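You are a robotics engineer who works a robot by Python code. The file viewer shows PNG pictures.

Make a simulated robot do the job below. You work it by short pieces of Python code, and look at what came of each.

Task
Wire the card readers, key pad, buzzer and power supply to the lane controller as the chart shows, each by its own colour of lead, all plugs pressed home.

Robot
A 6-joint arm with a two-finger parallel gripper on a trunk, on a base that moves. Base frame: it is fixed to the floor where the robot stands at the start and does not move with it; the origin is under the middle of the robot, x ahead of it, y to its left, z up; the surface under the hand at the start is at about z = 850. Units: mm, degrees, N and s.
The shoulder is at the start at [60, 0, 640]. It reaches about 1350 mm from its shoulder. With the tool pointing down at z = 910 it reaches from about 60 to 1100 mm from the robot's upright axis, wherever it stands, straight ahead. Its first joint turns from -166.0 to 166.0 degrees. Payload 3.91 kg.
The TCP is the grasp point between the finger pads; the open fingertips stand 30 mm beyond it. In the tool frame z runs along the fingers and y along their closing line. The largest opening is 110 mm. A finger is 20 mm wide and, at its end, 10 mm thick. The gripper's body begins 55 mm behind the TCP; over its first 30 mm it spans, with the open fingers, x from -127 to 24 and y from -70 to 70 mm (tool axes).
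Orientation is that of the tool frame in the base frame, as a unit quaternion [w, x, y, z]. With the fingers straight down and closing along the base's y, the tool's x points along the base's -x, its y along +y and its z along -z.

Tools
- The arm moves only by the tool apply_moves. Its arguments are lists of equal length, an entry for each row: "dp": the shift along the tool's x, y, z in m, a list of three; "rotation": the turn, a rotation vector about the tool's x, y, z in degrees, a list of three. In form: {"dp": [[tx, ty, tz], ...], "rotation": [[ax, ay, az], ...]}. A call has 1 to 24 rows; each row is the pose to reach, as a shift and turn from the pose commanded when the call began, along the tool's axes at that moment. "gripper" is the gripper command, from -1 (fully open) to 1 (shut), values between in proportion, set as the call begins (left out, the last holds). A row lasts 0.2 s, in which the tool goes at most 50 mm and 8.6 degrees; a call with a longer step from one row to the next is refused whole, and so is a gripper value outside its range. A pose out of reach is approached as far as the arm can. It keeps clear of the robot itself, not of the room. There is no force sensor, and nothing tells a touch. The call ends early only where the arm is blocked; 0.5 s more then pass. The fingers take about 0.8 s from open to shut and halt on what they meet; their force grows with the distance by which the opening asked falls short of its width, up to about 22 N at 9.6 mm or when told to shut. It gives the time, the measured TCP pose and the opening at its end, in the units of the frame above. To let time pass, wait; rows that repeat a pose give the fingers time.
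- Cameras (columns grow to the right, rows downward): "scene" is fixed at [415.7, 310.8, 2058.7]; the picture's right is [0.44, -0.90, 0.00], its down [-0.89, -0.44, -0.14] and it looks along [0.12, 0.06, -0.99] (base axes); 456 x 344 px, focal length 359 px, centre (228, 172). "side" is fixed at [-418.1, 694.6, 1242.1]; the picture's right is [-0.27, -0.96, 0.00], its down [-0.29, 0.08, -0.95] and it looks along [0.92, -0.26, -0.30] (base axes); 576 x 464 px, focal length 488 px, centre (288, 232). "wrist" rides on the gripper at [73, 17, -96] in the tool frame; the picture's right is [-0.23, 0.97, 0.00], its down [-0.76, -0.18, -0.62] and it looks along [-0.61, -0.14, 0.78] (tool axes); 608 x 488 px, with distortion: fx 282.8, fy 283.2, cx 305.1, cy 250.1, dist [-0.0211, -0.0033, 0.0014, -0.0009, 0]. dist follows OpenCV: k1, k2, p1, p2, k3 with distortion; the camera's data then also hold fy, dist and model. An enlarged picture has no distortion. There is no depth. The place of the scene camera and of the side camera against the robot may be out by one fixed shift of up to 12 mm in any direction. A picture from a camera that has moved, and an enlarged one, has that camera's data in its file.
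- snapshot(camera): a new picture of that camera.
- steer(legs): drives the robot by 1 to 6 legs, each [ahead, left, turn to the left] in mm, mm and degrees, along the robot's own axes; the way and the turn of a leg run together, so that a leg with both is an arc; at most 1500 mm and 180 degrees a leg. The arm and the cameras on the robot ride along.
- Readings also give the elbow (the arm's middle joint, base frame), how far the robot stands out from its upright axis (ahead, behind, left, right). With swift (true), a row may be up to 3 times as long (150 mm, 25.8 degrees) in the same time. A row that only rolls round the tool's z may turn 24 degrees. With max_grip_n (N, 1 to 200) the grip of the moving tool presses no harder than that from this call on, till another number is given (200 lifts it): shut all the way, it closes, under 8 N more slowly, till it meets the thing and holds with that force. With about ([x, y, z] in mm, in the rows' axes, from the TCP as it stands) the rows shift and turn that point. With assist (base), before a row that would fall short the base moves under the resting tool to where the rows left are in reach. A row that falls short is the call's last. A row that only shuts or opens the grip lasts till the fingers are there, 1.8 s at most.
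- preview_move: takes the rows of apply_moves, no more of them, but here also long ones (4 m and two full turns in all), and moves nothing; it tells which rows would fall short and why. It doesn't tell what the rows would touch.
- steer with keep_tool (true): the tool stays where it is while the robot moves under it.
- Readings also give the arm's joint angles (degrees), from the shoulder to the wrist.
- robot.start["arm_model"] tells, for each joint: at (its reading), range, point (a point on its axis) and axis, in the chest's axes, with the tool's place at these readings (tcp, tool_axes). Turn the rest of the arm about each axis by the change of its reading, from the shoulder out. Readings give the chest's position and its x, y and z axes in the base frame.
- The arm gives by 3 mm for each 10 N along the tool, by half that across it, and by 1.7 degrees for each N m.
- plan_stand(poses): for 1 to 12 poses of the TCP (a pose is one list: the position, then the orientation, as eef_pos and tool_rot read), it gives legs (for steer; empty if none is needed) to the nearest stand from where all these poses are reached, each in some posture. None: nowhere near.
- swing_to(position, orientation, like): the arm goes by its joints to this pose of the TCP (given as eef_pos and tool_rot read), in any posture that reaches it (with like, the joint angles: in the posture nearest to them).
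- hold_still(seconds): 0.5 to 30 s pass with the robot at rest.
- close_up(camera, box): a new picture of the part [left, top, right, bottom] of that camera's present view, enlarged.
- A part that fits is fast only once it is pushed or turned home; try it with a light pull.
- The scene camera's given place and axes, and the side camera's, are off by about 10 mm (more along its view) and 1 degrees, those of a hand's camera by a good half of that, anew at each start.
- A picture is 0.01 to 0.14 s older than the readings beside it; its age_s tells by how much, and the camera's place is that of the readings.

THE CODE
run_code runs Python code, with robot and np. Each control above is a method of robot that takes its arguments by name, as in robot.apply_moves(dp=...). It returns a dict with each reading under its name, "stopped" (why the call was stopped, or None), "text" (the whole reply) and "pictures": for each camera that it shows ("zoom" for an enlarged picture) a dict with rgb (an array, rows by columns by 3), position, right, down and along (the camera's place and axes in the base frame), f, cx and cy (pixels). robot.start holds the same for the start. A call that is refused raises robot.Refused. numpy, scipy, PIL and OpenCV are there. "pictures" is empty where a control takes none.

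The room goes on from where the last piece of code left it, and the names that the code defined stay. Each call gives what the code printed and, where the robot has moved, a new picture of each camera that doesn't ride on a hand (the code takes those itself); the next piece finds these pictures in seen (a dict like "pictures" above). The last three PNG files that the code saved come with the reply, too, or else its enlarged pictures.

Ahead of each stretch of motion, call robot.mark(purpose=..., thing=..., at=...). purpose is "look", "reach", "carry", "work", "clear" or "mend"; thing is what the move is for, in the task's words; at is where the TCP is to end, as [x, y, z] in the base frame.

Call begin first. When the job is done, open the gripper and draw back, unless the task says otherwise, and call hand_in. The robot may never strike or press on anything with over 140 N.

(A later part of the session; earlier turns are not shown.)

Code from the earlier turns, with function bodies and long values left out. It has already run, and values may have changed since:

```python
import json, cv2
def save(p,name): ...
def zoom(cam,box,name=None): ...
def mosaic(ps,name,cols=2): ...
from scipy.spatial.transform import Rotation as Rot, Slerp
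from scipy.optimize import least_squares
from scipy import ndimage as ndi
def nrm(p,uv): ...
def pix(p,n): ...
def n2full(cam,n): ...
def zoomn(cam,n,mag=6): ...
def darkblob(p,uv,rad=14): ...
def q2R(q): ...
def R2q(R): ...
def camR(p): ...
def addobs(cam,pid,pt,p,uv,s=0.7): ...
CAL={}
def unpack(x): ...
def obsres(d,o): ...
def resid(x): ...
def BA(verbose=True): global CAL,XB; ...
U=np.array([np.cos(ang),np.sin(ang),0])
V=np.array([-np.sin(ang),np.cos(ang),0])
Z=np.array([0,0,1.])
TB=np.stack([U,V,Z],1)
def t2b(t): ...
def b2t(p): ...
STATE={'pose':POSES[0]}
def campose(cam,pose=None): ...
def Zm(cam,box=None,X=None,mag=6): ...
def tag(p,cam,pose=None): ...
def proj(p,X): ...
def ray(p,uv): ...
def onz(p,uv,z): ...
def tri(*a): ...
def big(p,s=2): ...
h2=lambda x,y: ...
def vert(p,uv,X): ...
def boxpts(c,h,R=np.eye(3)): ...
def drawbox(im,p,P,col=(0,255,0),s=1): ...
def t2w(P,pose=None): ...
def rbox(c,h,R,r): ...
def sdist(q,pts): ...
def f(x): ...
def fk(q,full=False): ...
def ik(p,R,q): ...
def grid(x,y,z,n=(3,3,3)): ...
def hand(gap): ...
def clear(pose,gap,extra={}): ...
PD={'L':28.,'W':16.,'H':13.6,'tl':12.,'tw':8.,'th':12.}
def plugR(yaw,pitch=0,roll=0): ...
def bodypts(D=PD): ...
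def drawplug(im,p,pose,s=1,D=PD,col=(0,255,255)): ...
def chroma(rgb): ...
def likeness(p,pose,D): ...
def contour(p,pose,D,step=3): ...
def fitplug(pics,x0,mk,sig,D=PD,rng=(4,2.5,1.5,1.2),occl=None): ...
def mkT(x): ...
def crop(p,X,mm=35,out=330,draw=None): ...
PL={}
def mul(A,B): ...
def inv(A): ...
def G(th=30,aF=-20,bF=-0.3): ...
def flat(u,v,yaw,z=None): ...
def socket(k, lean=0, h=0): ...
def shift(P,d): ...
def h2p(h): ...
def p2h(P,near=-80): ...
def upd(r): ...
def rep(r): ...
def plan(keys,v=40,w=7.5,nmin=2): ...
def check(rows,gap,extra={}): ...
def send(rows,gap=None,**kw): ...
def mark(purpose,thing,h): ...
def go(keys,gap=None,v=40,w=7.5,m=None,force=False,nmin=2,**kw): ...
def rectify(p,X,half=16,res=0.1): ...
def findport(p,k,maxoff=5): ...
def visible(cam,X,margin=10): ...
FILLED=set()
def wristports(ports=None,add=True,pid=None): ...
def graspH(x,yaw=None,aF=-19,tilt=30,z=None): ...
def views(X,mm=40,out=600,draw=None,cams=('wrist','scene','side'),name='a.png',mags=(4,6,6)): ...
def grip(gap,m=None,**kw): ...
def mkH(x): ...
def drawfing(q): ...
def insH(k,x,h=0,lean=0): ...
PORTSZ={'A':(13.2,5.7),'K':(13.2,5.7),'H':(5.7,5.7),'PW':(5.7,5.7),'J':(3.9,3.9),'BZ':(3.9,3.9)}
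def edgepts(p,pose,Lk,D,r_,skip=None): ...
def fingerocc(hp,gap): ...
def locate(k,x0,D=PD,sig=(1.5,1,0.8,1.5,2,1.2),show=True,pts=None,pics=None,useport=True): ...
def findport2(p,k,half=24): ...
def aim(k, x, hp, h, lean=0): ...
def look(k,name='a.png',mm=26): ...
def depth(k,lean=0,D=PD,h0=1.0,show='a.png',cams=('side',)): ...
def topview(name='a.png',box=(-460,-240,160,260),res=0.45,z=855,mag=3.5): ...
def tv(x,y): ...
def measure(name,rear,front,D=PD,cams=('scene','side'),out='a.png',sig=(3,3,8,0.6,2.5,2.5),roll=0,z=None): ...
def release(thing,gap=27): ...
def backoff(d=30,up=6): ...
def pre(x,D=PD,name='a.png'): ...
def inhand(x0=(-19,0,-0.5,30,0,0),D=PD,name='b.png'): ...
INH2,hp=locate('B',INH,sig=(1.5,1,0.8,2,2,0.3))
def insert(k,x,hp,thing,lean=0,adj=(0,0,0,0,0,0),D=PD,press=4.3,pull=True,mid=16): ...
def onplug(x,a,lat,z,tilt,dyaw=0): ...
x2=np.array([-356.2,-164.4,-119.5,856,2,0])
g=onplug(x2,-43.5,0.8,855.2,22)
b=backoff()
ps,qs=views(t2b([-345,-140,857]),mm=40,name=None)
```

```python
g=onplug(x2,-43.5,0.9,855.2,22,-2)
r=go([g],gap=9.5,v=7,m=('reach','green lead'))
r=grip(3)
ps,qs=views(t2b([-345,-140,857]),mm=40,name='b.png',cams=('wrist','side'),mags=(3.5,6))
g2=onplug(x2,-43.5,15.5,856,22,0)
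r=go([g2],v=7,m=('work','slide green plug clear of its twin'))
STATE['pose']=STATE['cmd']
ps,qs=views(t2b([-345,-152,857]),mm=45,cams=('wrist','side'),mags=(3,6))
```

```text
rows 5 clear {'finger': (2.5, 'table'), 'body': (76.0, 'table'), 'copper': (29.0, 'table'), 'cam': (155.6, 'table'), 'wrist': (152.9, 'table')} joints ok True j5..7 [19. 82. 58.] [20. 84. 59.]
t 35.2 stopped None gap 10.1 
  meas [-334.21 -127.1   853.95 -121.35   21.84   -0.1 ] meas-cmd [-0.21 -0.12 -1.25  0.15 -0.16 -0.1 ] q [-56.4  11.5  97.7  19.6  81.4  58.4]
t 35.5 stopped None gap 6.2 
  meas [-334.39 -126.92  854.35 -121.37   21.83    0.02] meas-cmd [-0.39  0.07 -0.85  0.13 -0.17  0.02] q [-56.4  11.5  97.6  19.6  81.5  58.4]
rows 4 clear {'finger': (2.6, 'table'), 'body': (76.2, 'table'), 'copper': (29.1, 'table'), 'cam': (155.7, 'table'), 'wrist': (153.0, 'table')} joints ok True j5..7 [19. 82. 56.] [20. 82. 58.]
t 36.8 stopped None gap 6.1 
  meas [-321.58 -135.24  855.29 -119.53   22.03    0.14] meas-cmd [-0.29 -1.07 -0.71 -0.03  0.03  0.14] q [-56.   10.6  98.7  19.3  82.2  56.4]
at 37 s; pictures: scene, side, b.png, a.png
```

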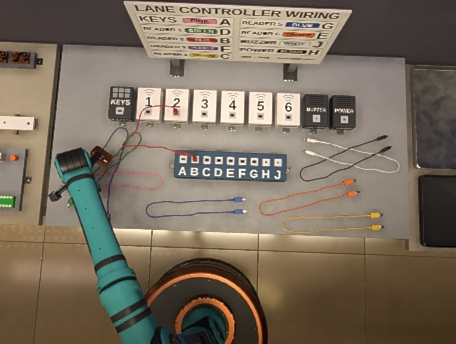

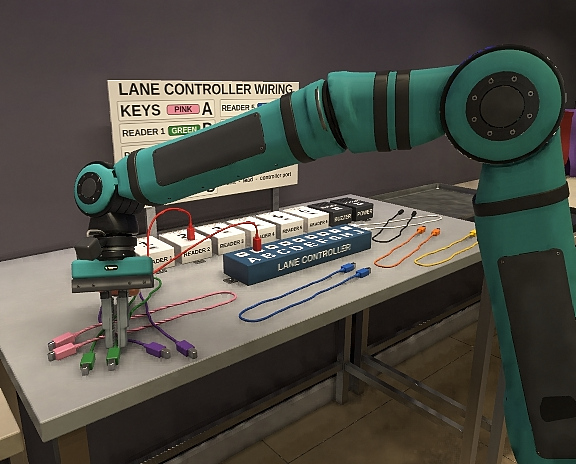

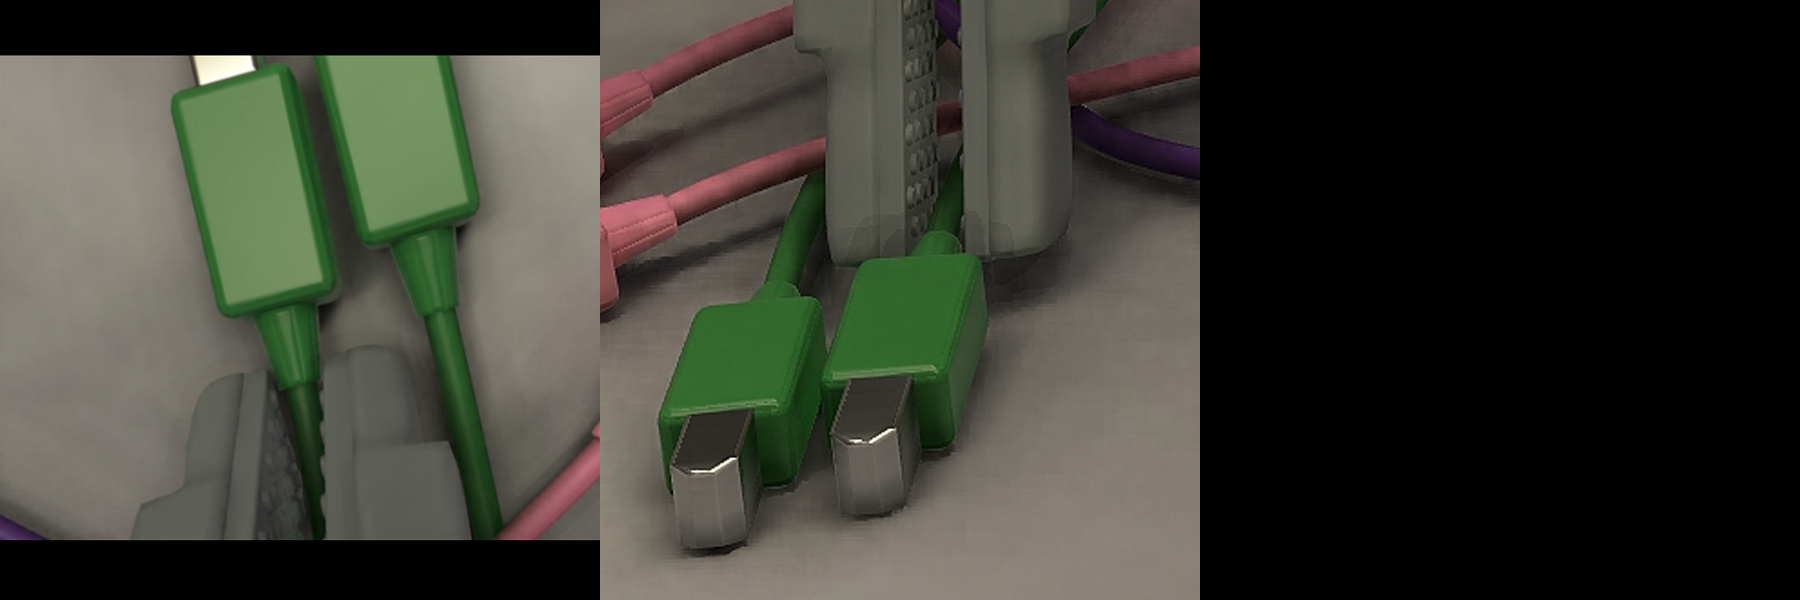

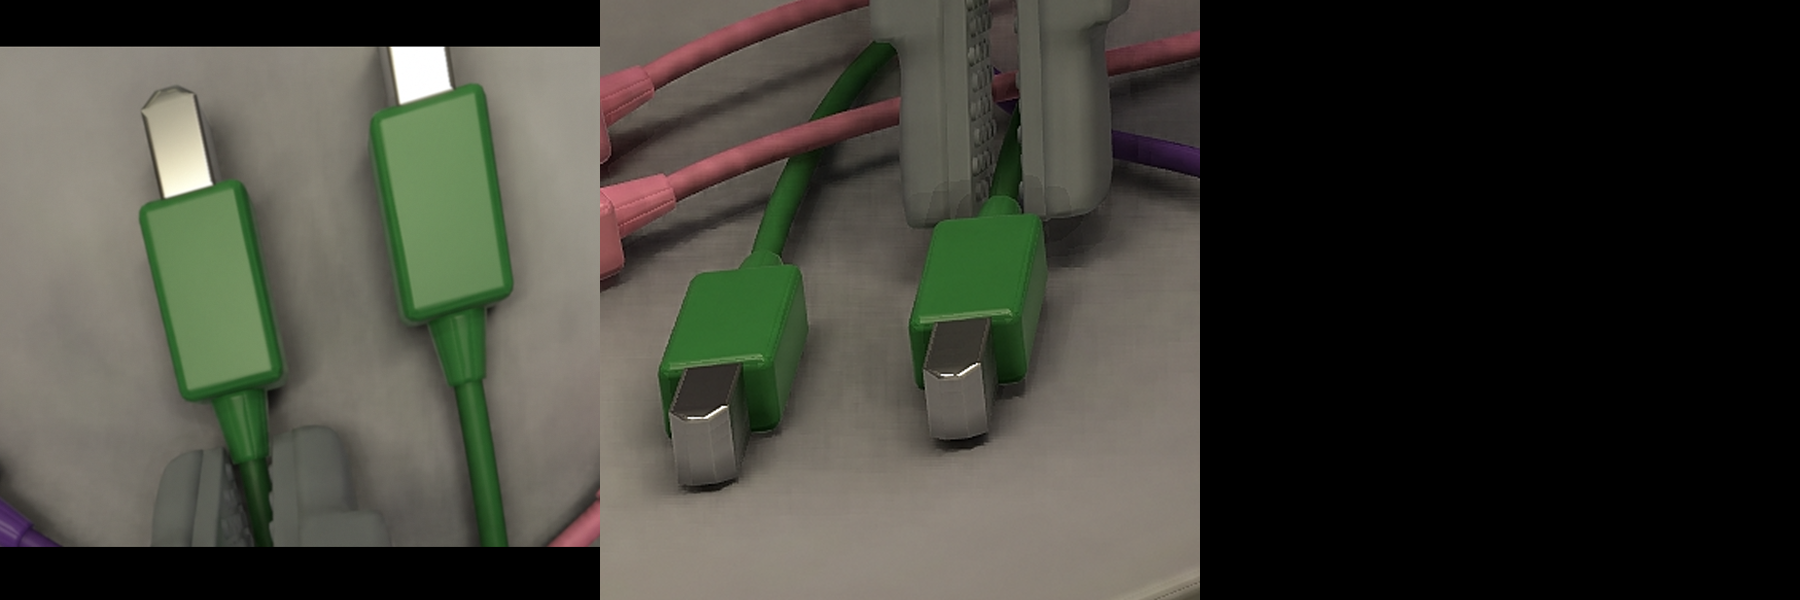

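```python
r=grip(24,m=('reach','green plug'))
STATE['pose']=STATE['cmd']
x=measure('G2',onplug(x2,-27,14.6,0,0)[:2],onplug(x2,0,15.5,0,0)[:2],cams=('wrist','side'),out='b.png')
g=graspH(x); print(g)
r=go([g],gap=24,v=10,m=('reach','green plug'))
y=pre(x,name='c.png')
E1=Zm('scene',X=t2b([-110,140,930]),mag=5); E2=Zm('side',X=t2b([-110,140,930]),mag=5)
mosaic([big(E1),big(E2,1.7)],'a.png',2)
```

```text
t 37.5 stopped None gap 23.9 
  meas [-321.52 -135.82  855.29 -119.53   22.03    0.14] meas-cmd [-0.23 -1.65 -0.71 -0.03  0.03  0.14] q [-56.   10.6  98.7  19.3  82.3  56.4]
G2 [-343.22 -171.65 -119.61  855.68    3.04   -3.95] [69, 40] 0.29
[-333.829 -155.136  855.7   -119.611   30.       0.   ]
rows 4 clear {'finger': (1.7, 'table'), 'body': (68.3, 'table'), 'copper': (9.4, 'table'), 'cam': (156.9, 'table'), 'wrist': (139.9, 'table')} joints ok True j5..7 [20. 83. 55.] [26. 86. 56.]
t 38.8 stopped None gap 23.9 
  meas [-334.92 -156.2   857.1  -119.56   29.92    0.38] meas-cmd [-1.09 -1.06  1.4   0.05 -0.08  0.38] q [-55.7  11.3  99.4  25.7  85.6  54.9]
plug [-343.47 -172.03 -119.33  855.91    9.52   -3.67] [67] aF -19.45 lateral 0.13 dyaw -0.3
at 39 s; pictures: scene, side, b.png, c.png, a.png
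```

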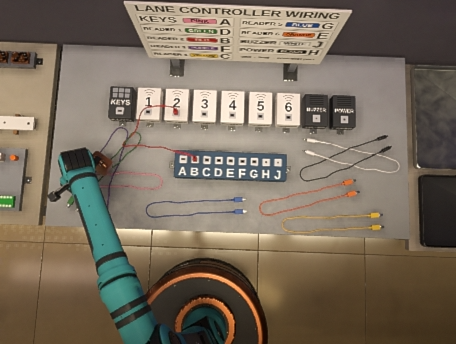

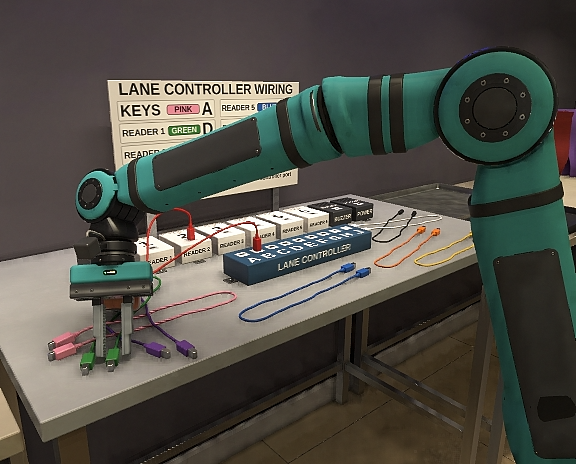

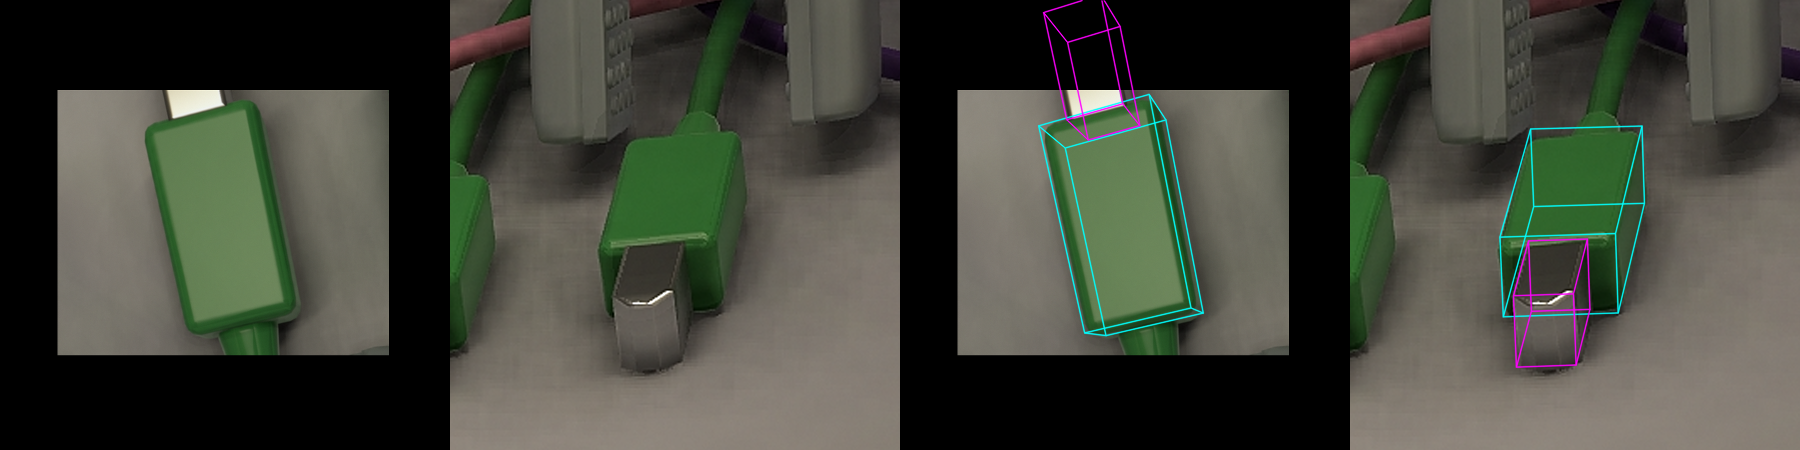

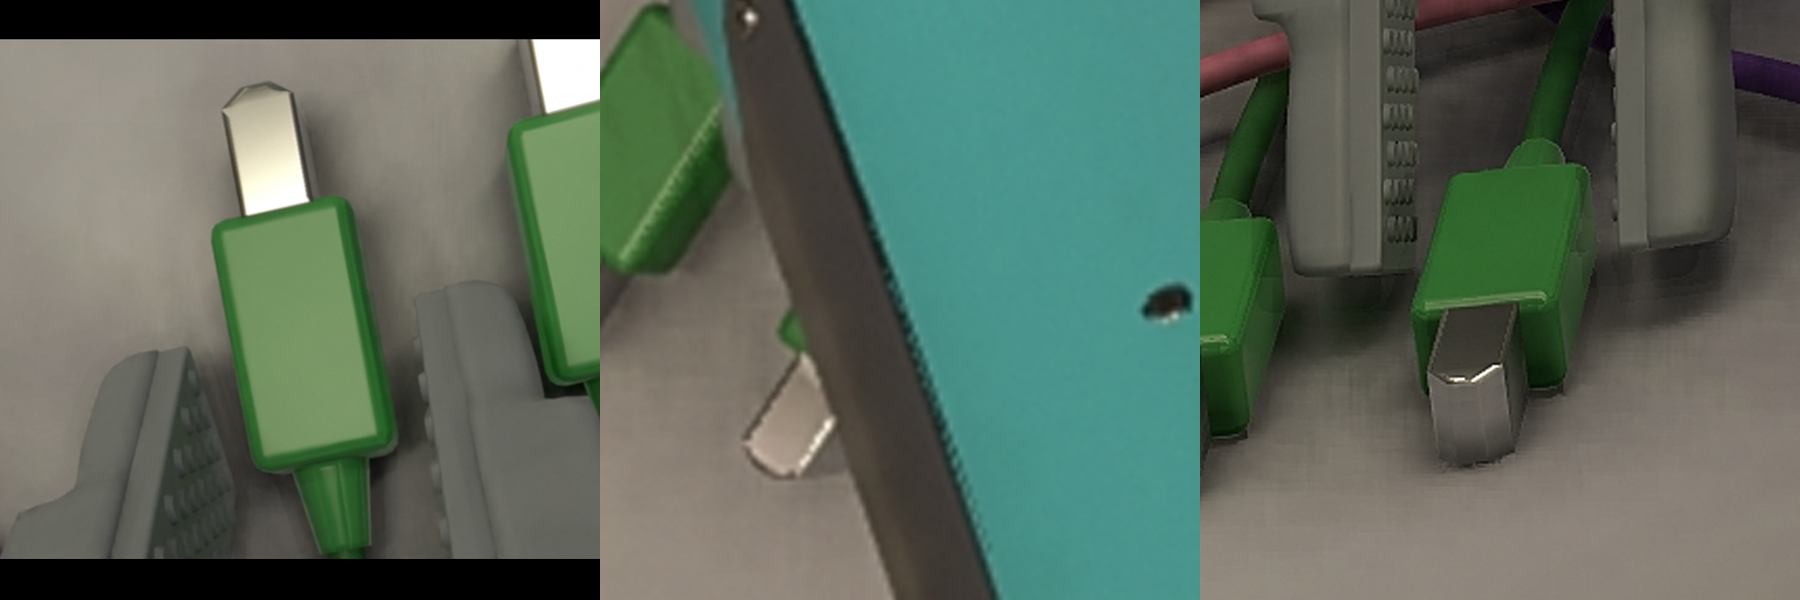

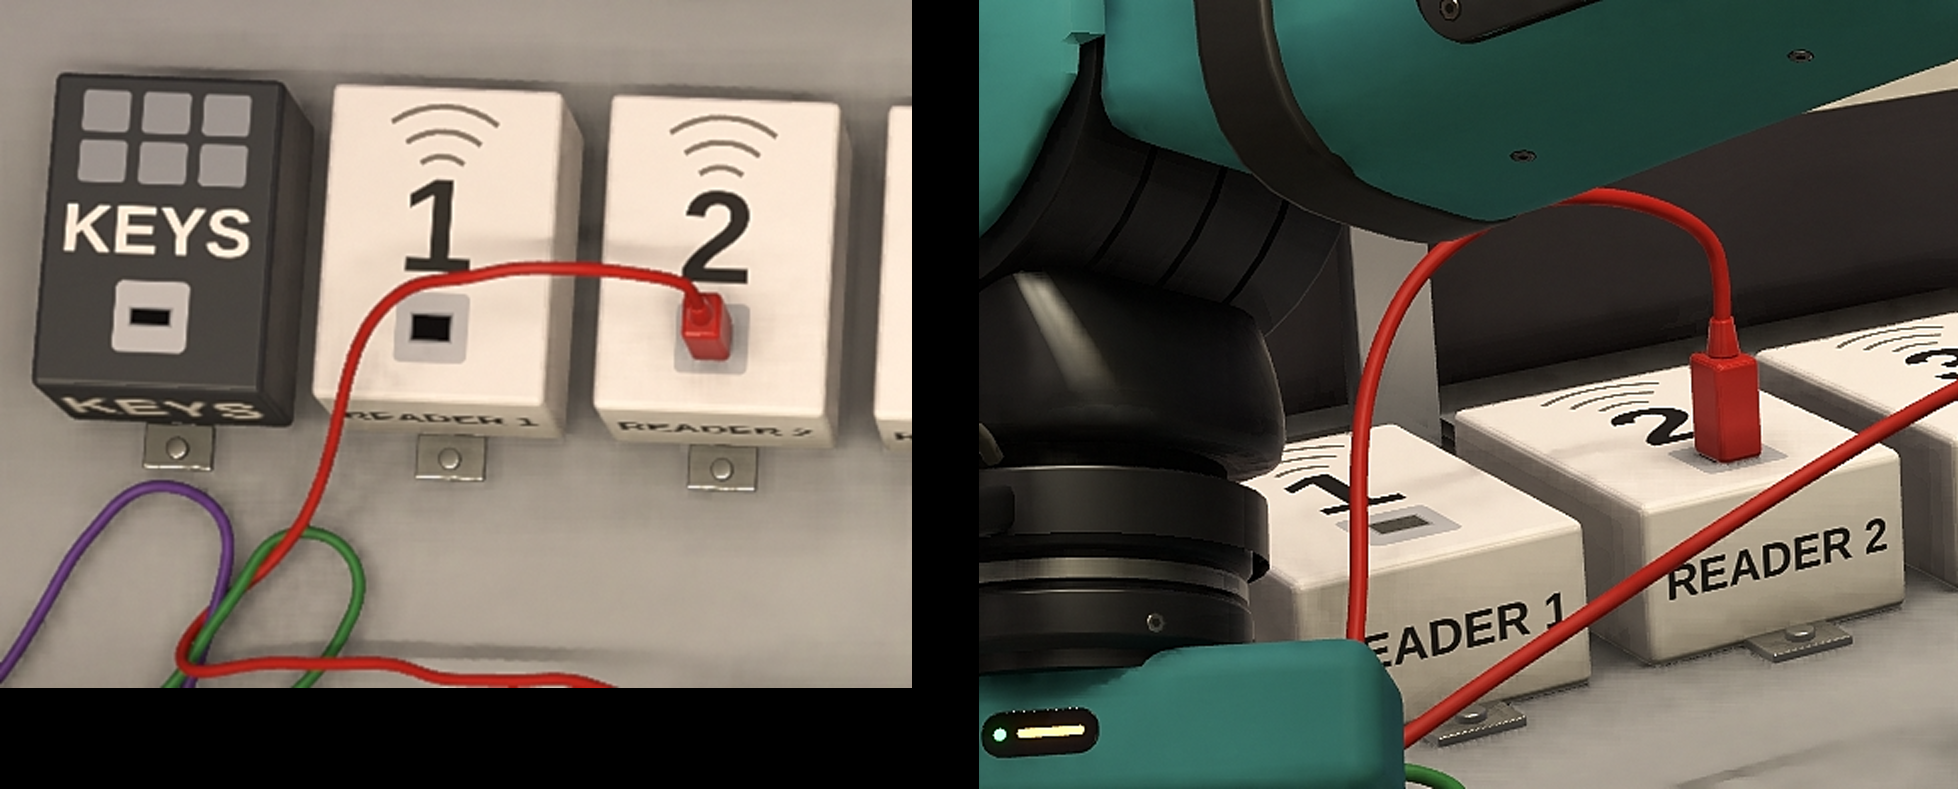

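```python
def curve3d(p1,c1,p2,c2):
    c2=np.array(c2,float); t=np.linspace(0,len(c2)-1,300); c2=np.stack([np.interp(t,np.arange(len(c2)),c2[:,i]) for i in (0,1)],1); out=[]
    for a in c1:
        rs=[tri((p1,a),(p2,b)) for b in c2]; j=np.argmin([r[1][0] for r in rs]); out.append(np.r_[b2t(rs[j][0]),rs[j][1][0]])
    return np.array(out)
c1=[h2(*a) for a in ((600,269),(530,267),(470,276),(415,285),(380,310),(357,345),(343,395),(332,450),(310,510))]
c2=[((x-979+.5)/1.7-.5,(y+.5)/1.7-.5) for x,y in ((1720,280),(1700,230),(1650,200),(1590,194),(1520,212),(1450,248),(1400,298),(1370,365),(1361,440),(1358,550),(1356,640))]
print(np.round(curve3d(E1,c1,E2,c2),1))
```

```text
[[ -56.9  154.1  968.4    0.1]
 [ -78.5  153.2  970.6    0. ]
 [ -97.6  150.3  968.1    0.1]
 [-117.   149.7  958.8    0. ]
 [-130.1  144.3  948.     0. ]
 [-139.9  136.2  935.4    0. ]
 [-148.4  125.   915.2    0. ]
 [-156.7  112.3  892.1    0. ]
 [-136.3   67.4  991.5    0.1]]
at 39 s; pictures: none, as the robot has not moved
```

```python
r=grip(0,m=('reach','green plug'))
x=inhand((-19.4,0,-0.5,33,0,0)); INH=np.array([x[0],0,-0.8,33,0,0])
def insH(k,x,h=0,lean=0): 
    return p2h(mul(socket(k,lean,h),inv(mkH(x))),near=-90)
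h=insH('1',INH,22,180); print(h)
r=go([g+[0,0,50,0,0,0],[-320,-60,990,-150,15],[-265,95,1000,-178,-22],[-200,166,955,-180,-52],h+[-14,9,2,0,0,0],h],v=[25,38,38,30,20,10],m=('carry','green plug to reader 1'))
STATE['pose']=STATE['cmd']
save(Zm('side',X=t2b([-150,100,920]),mag=2.5),'c.png')
INH2,hp=locate('1',INH,sig=(1.5,1,0.8,2,2,0.3))
```

```text
t 39.4 stopped None gap 14.8 
  meas [-334.5  -155.84  856.9  -119.66   29.93    0.28] meas-cmd [-0.67 -0.7   1.2  -0.04 -0.07  0.28] q [-55.6  11.3  99.4  25.8  85.7  54.8]
inhand [-19.45   0.33  -4.09  32.96  -2.48  -0.02] [57] 0.55
[-125.248  155.001  935.35  -180.     -57.       0.   ]
rows 24 clear {'finger': (14.9, 'table'), 'body': (67.5, 'uK'), 'copper': (22.6, 'table'), 'cam': (45.7, 'uK'), 'wrist': (110.1, 'uK')} joints ok True j5..7 [-51.  86.  55.] [ 26. 111. 116.]
t 44.8 stopped None gap 14.8 
  meas [-126.9   155.03  936.03 -180.05  -56.92    0.21] meas-cmd [-1.65  0.03  0.68 -0.05  0.08  0.21] q [-51.3  31.3  69.2 -51.  105.8 114.4]
port in wrist [ 5.27 -0.53 12.95  9.03]
n [38, 19] inhand [-20.27   0.21  -0.85  30.94   0.01   0.18] true-meas [-1.78  0.09 -1.48 -0.04 -0.1  -0.09] true-cmd [-1.78  0.09 -1.48 -0.04 -0.1  -0.09]
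tip-socket [-2.97 -0.1   6.75] axis lean uv deg [-1.97  0.04] b dir 179.86
at 45 s; pictures: scene, side, b.png, c.png, a.png
```

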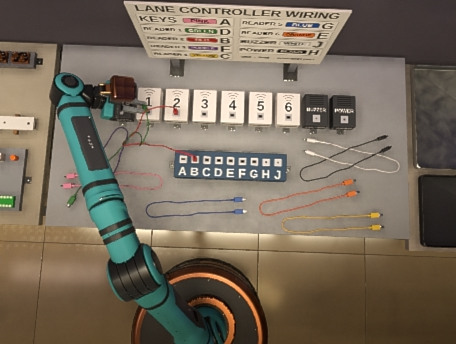

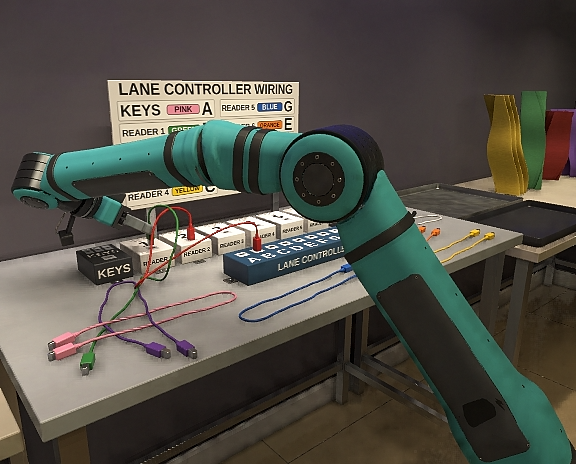

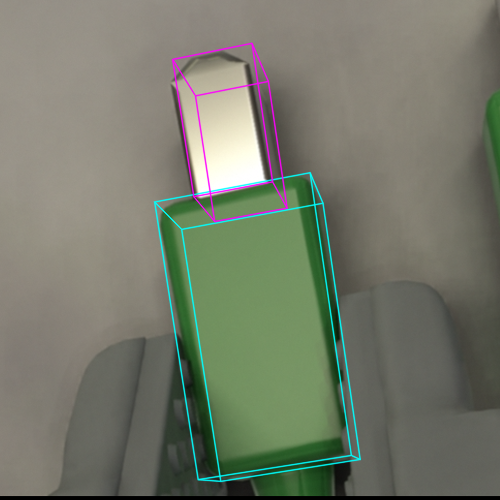

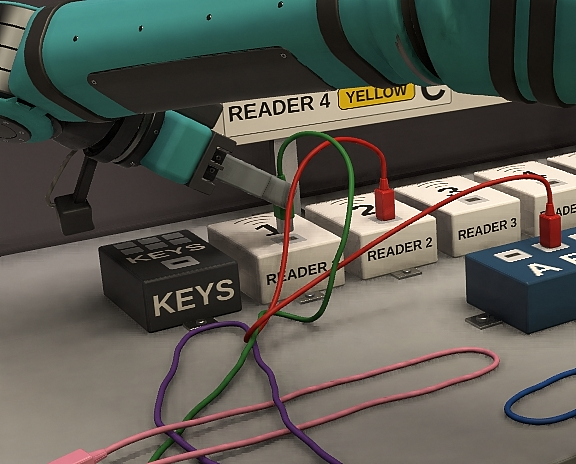

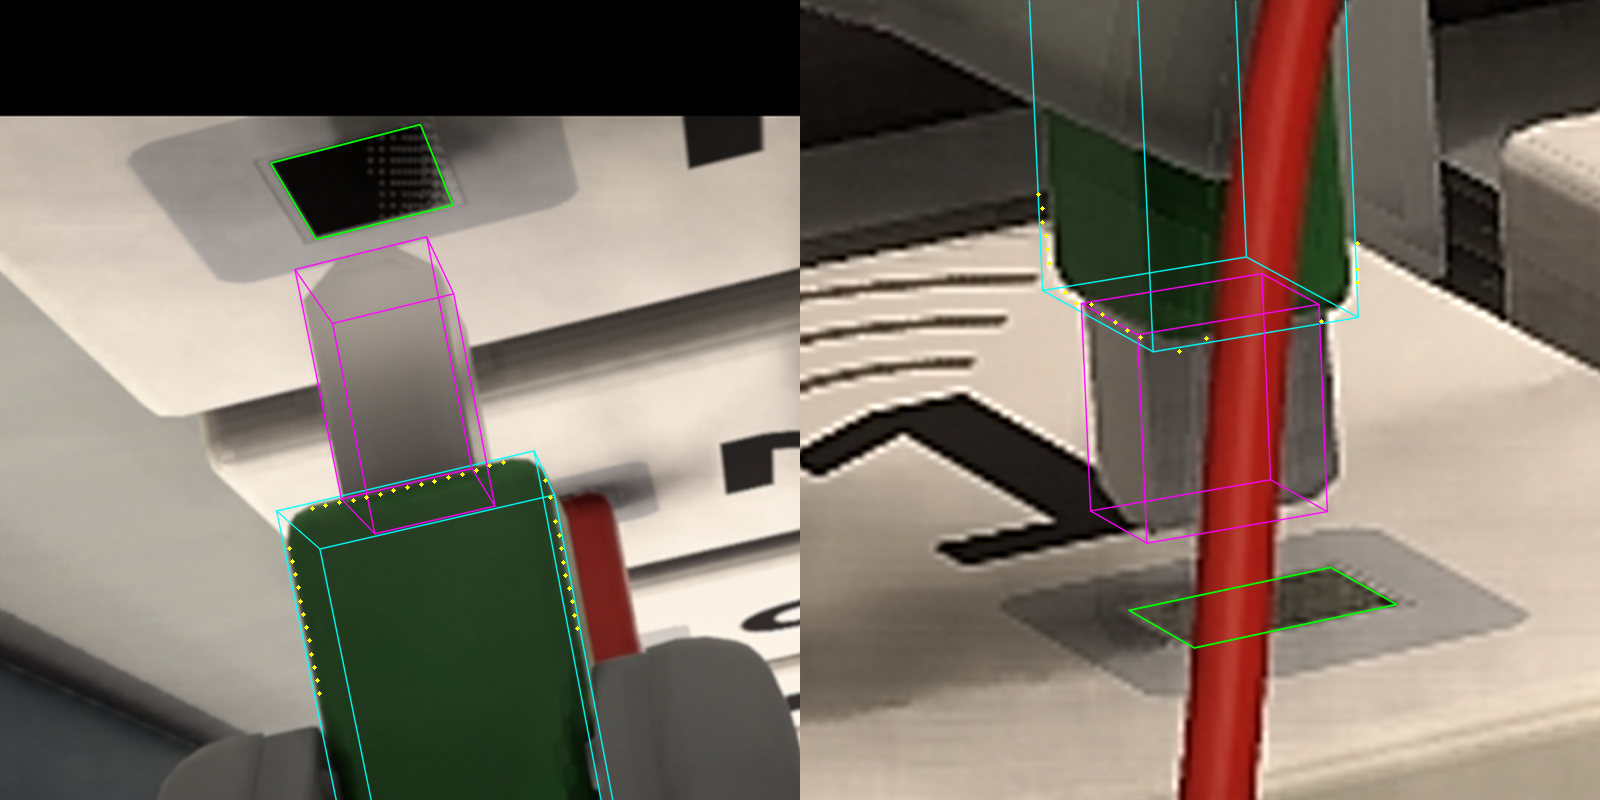

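```python
def tiplines(p,pl,D,step=0.7):
    c=campose(p['cam'],p['pose'])[0]; out=[];Ns=[]
    if D.get('round'): cs=np.array([[D['tw']/2*np.cos(a),D['tw']/2*np.sin(a)] for a in np.linspace(0,2*np.pi,48,endpoint=False)])
    else: cs=np.array([[i*(D['tw']/2-.5)+.5*np.cos(a),j*(D['th']/2-.5)+.5*np.sin(a)] for i in(-1,1) for j in(-1,1) for a in np.linspace(0,2*np.pi,16,endpoint=False)])
    a0,a1=proj(p,t2w([[0,0,0],[D['tl'],0,0]],pl)); t=(a1-a0)/np.linalg.norm(a1-a0); n=np.array([-t[1],t[0]])
    s=proj(p,t2w(np.c_[np.full(len(cs),D['tl']/2),cs],pl))@n
    for j,sg in ((np.argmax(s),1),(np.argmin(s),-1)):
        for a in np.arange(D.get('t0',2.5),D['tl']-D.get('t1',3),step): out.append([a,*cs[j]]); Ns.append(sg*n)
    return np.array(out),np.array(Ns)
def gradpts(p,pl,D,r_,skip,Lk=None,tip=True):
    c,R=campose(p['cam'],p['pose']); sc=p['f']/((pl[0]-c)@R[:,2])
    P,N=contour(p,pl,D,max(2,0.8*sc)); nb=len(P)
    if tip: P2,N2=tiplines(p,pl,D); P=np.r_[P,P2]; N=np.r_[N,N2]
    q=proj(p,t2w(P,pl)); ts=np.linspace(-r_*sc,r_*sc,41); S=q[:,None]+ts[None,:,None]*N[:,None]
    im=ndi.gaussian_filter(p['rgb'].astype(float),(0.6,0.6,0))
    v=np.stack([ndi.map_coordinates(im[...,i],[S[...,1],S[...,0]],order=3,mode='constant',cval=np.nan) for i in range(3)],-1)
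    ok=np.isfinite(v).all((1,2))&~skip(t2w(P,pl),c); v=np.nan_to_num(v)
    g=np.linalg.norm(np.gradient(v,axis=1),axis=2)/(ts[1]-ts[0]); j=g.argmax(1); gm=g.max(1)
    ok&=(j>1)&(j<39)&(gm>(7 if p['cam']!='wrist' else 3.5))
    if Lk is not None:
        I=q-N*0.9*sc; ins=ndi.map_coordinates(Lk,[I[:,1],I[:,0]],order=1,mode='nearest'); ok[:nb]&=ins[:nb]>0.4
    w=np.maximum(g-0.7*gm[:,None],0)*(abs(np.arange(41)[None]-j[:,None])<8); t=(w*ts).sum(1)/(w.sum(1)+1e-9)
    return P[ok],N[ok],(q+t[:,None]*N)[ok],sc
def locate(k,x0,D=PD,sig=(1.5,1,0.8,2,2,0.3),show=True,pics=None,useport=True,y1=None,stages=('c3.5','c2.5','c1.5','g1.0','g0.8','g0.6','g0.6'),hs=0.9,second='side'):
    hp0=STATE['cmd']; STATE['pose']=hp0; X=mul(hp0,mkH(x0))[0]
    pw,pd_,pk=pics or (Zm('wrist',X=X-1*Z,mag=4.5),Zm(second,X=X),Zm('wrist',X=CAL['P'][k],mag=6))
    for p in (pw,pk): p['pose']=hp0
    if useport:
        b,_=findport2(pk,k); uvp=proj(pk,CAL['P'][k]+b[0]*U+b[1]*V); print('port in wrist',np.round(b,2))
    def HP_(y): return hp0[0]+y[6:9],hp0[1]@Rot.from_rotvec(np.radians(y[9:12])).as_matrix()
    y0=np.r_[x0,np.zeros(6)]; y=y0.copy() if y1 is None else np.array(y1,float); sg=np.r_[sig,[hs]*3,[0.2]*3]
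    Lw=likeness(pw,mul(hp0,mkH(x0)),D); Ld=likeness(pd_,mul(hp0,mkH(x0)),D)
    for st in stages:
        r_=float(st[1:]); hp=HP_(y); pl=mul(hp,mkH(y[:6])); pw['pose']=hp; sk=fingerocc(hp,D['W'])
        if st[0]=='c': M=[(pw,)+edgepts(pw,pl,Lw,D,min(r_,2),sk),(pd_,)+edgepts(pd_,pl,Ld,D,r_,sk)]
        else: M=[(pw,)+gradpts(pw,pl,D,r_,sk,Lw),(pd_,)+gradpts(pd_,pl,D,r_,sk,Ld)]
        def f(y):
            hp=HP_(y); pl=mul(hp,mkH(y[:6])); pw['pose']=pk['pose']=hp
            r=[((proj(p,t2w(P,pl))-Q)*N).sum(1)/(0.5+0.15*sc) for p,P,N,Q,sc in M if len(P)]
            if useport: r.append((proj(pk,CAL['P'][k])-uvp)/1.0)
            return np.concatenate(r+[(y-y0)/sg])
        s=least_squares(f,y,loss='soft_l1'); y=s.x
    f(y); hp=HP_(y); pl=mul(hp,mkH(y[:6])); tip=t2w([D['tl'],0,0],pl); STATE['y']=y
    print('n',[len(m[1]) for m in M],'inhand',np.round(y[:6],2),'true-cmd',np.round(p2h(hp)-p2h(hp0),2))
    print('tip-socket',np.round(TB.T@(tip-CAL['P'][k]),2),'axis lean uv deg',np.round(np.degrees(TB.T@pl[1][:,0])[:2],2),'b dir',np.round(np.degrees(np.arctan2(*(TB.T@pl[1][:,2])[[1,0]])),2))
    if show:
        qs=[]
        for p,m in zip((pw,pd_),M):
            q=crop(p,tip+7*Z,24,800); drawplug(q['rgb'],q,pl,D=D); a,b_=PORTSZ.get(k,(13,9))
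            drawbox(q['rgb'],q,boxpts(CAL['P'][k],np.array([a/2,b_/2,0]),TB),(0,255,0))
            for Q in m[3]: cv2.circle(q['rgb'],tuple(np.round(pix(q,nrm(p,Q))).astype(int)),2,(255,255,0),-1)
            qs.append(q)
        mosaic(qs,'a.png',2); STATE['qs']=qs
    STATE['pics']=(pw,pd_,pk)
    return y[:6],hp
INH2,hp=locate('1',INH,pics=STATE['pics'])
```

```text
port in wrist [ 5.27 -0.53 12.95  9.03]
n [67, 56] inhand [-19.72  -0.24  -2.93  32.67   0.22  -1.05] true-cmd [ 0.17 -0.03 -2.01  0.    0.07  0.09]
tip-socket [-2.19  0.06  6.74] axis lean uv deg [-0.4  -0.27] b dir -179.02
at 45 s; pictures: a.png
```

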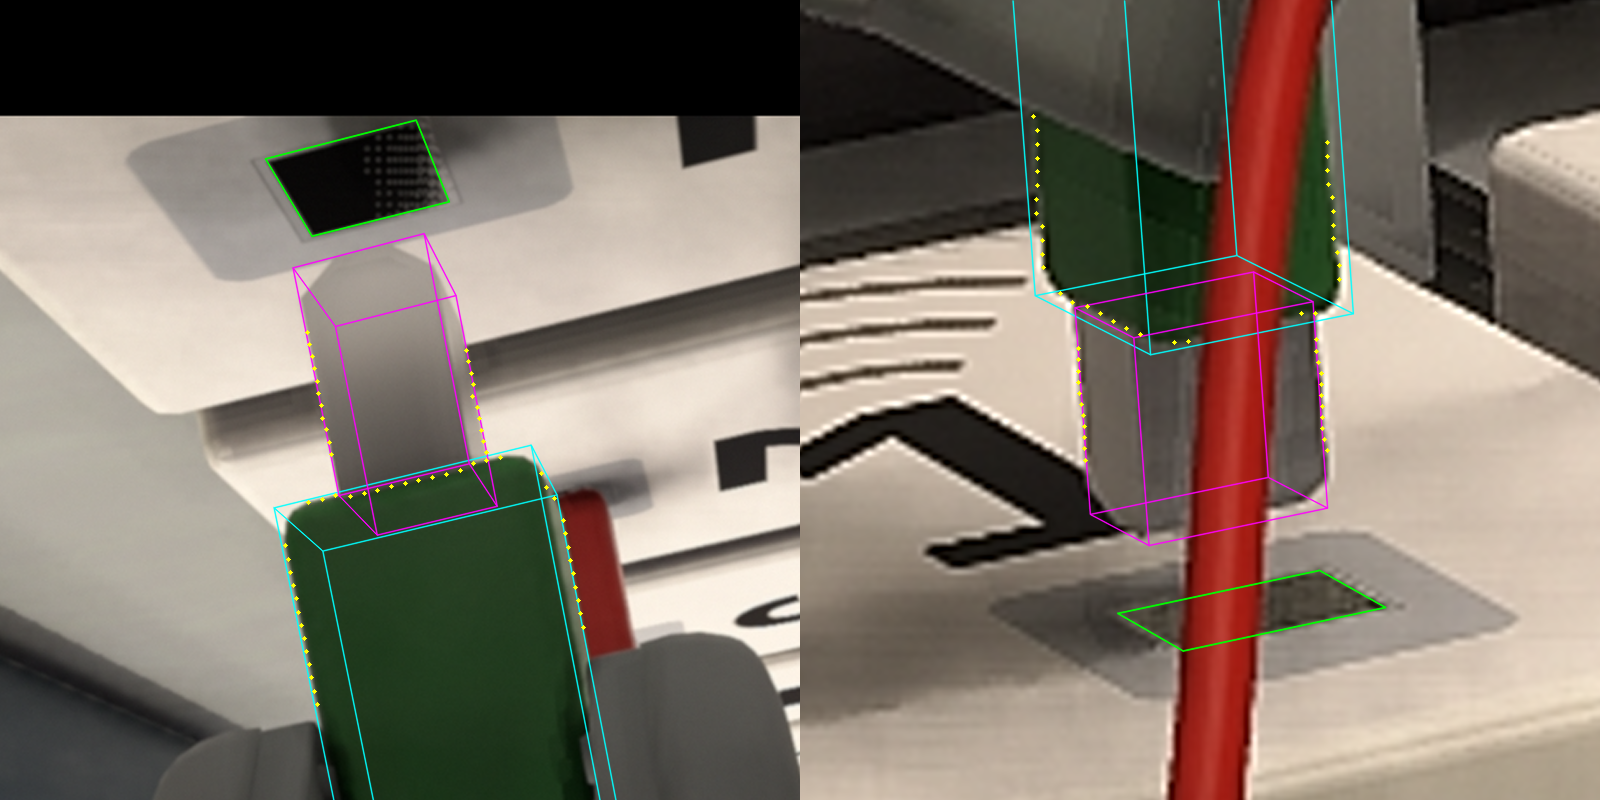

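```python
def depth(k,lean=0,D=PD,h0=0.6,show='a.png',cams=('side',)):
    X=CAL['P'][k]+8*Z; ps=[Zm(c,X=X) for c in cams]
    def mk(x):
        p,R=socket(k,lean,x[0]); return p+x[1]*U+x[2]*V,R@Rot.from_rotvec(np.radians([x[5],x[3],x[4]])).as_matrix()
    x=np.array([h0,0,0,0,0,0.]); x0=x.copy(); Ls=[likeness(p,mk(x),D) for p in ps]; sk=fingerocc(STATE['cmd'],STATE['gap'])
    for st in ('c3','c2','g1.2','g0.9','g0.7'):
        r_=float(st[1:])
        M=[(p,)+(edgepts(p,mk(x),L,D,r_,sk) if st[0]=='c' else gradpts(p,mk(x),D,r_,sk,L,tip=False)) for p,L in zip(ps,Ls)]
        f=lambda y:np.concatenate([((proj(p,t2w(P,mk(y)))-Q)*N).sum(1)/0.8 for p,P,N,Q,sc in M if len(P)]+[(y-x0)/[3,.2,.1,1.5,1,.5]])
        x=least_squares(f,x,loss='soft_l1').x
    print(k,'gap,du,dv,tilts',np.round(x,2),'n',[len(m[1]) for m in M])
    if show:
        q=crop(ps[0],X,22,600); q2=dict(q); q2['rgb']=q['rgb'].copy(); drawplug(q2['rgb'],q2,mk(x),D=D)
        STATE['pose']=STATE['cmd']
        mosaic([crop(Zm('wrist',X=X,mag=5),X-3*Z,22,600),q,q2],show,3)
    return x
d=insert('1',INH2,hp,'green plug into reader 1',lean=180,mid=16.5,adj=(0,0,0,-0.7,0,0))
```

```text
rows 7 clear {'finger': (8.8, 'u1'), 'body': (42.8, 'uK'), 'copper': (113.3, 'board'), 'cam': (24.1, 'uK'), 'wrist': (87.2, 'uK')} joints ok True j5..7 [-51. 106. 115.] [-51. 107. 117.]
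t 46.5 stopped None gap 14.8 
  meas [-124.2   153.51  916.21 -182.68  -58.     -1.01] meas-cmd [-0.91 -1.23  4.87 -0.58 -0.61 -0.52] q [-51.3  31.9  70.7 -51.2 105.6 117.3]
1 gap,du,dv,tilts [ 0.7   0.09 -0.01 -0.46 -0.06 -0.06] n [3]
at 46 s; pictures: scene, side, b.png
```

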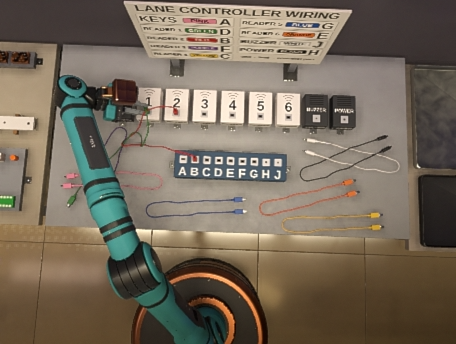

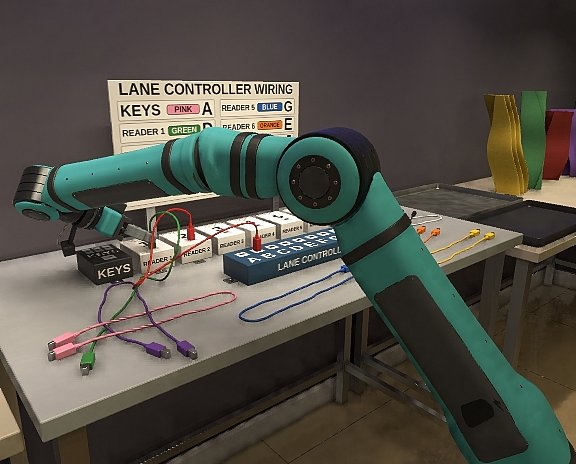

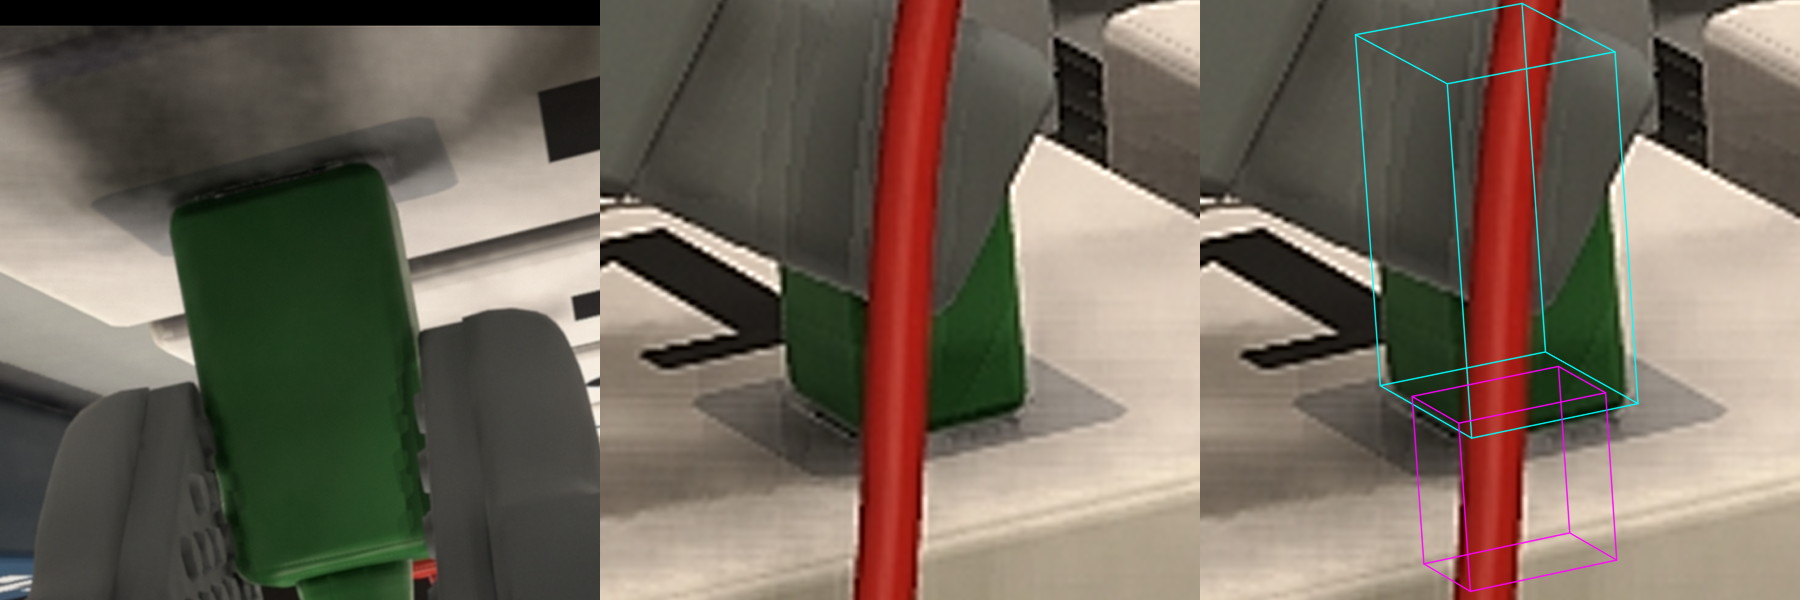

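```python
COLS={'red':(170,35,30),'green':(45,105,40),'purple':(90,45,115),'pink':(215,120,130),'yellow':(200,160,25),'orange':(215,95,25),'blue':(35,70,145)}
def likeness(p,pose,D):
    im=ndi.gaussian_filter(p['rgb'].astype(float),(0.6,0.6,0)); H,W=im.shape[:2]
    m=np.zeros((H,W),np.uint8); cv2.fillConvexPoly(m,cv2.convexHull(np.round(proj(p,t2w(bodypts(D),pose))).astype(np.int32)),1); m=m>0
    if D.get('round'):
        g=im.mean(2); col=np.percentile(g[m],25 if D['col']=='black' else 75); bg=np.median(g); return np.clip((g-bg)/(col-bg),0,1)
    ch=chroma(im); bg=np.array([.355,.335,.31]); d=chroma(np.array(COLS[STATE['col']]))-bg
    e=ch-bg; s=(e@d)/(d@d); off=np.linalg.norm(e-s[...,None]*d,axis=2)/np.linalg.norm(d)
    good=m&(s>0.3)&(off<0.55*s); ref=np.median(s[good]) if good.sum()>20 else 1.
    return np.clip(s/ref*1.15,0,1)*np.clip(1.6-off/ref*1.2,0,1)
STATE['col']='green'
d=depth('1',180,show=None)
def pull(k,lean,thing,D=PD,amt=0.8):
    r=go([STATE['k0']+[0,0,amt,0,0,0]],v=3,m=('work','light pull on '+thing),force=True); return depth(k,lean,D)
if abs(d[0])<0.5: pull('1',180,'green plug')
topview('c.png')
```

```text
1 gap,du,dv,tilts [-0.17  0.01 -0.    1.02 -0.09  0.7 ] n [30]
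rows 3 clear {'finger': (10.2, 'u1'), 'body': (44.2, 'uK'), 'copper': (113.4, 'board'), 'cam': (25.0, 'uK'), 'wrist': (88.4, 'uK')} joints ok True j5..7 [-51. 106. 117.] [-51. 106. 117.]
t 47.2 stopped None gap 14.8 
  meas [-123.98  153.87  916.1  -182.2   -57.54   -0.74] meas-cmd [-0.69 -0.87 -0.33 -0.11 -0.14 -0.25] q [-51.2  31.9  70.6 -50.8 105.6 117. ]
1 gap,du,dv,tilts [-0.27  0.09 -0.01  0.84  0.4   0.68] n [38]
at 47 s; pictures: scene, side, a.png, c.png
```

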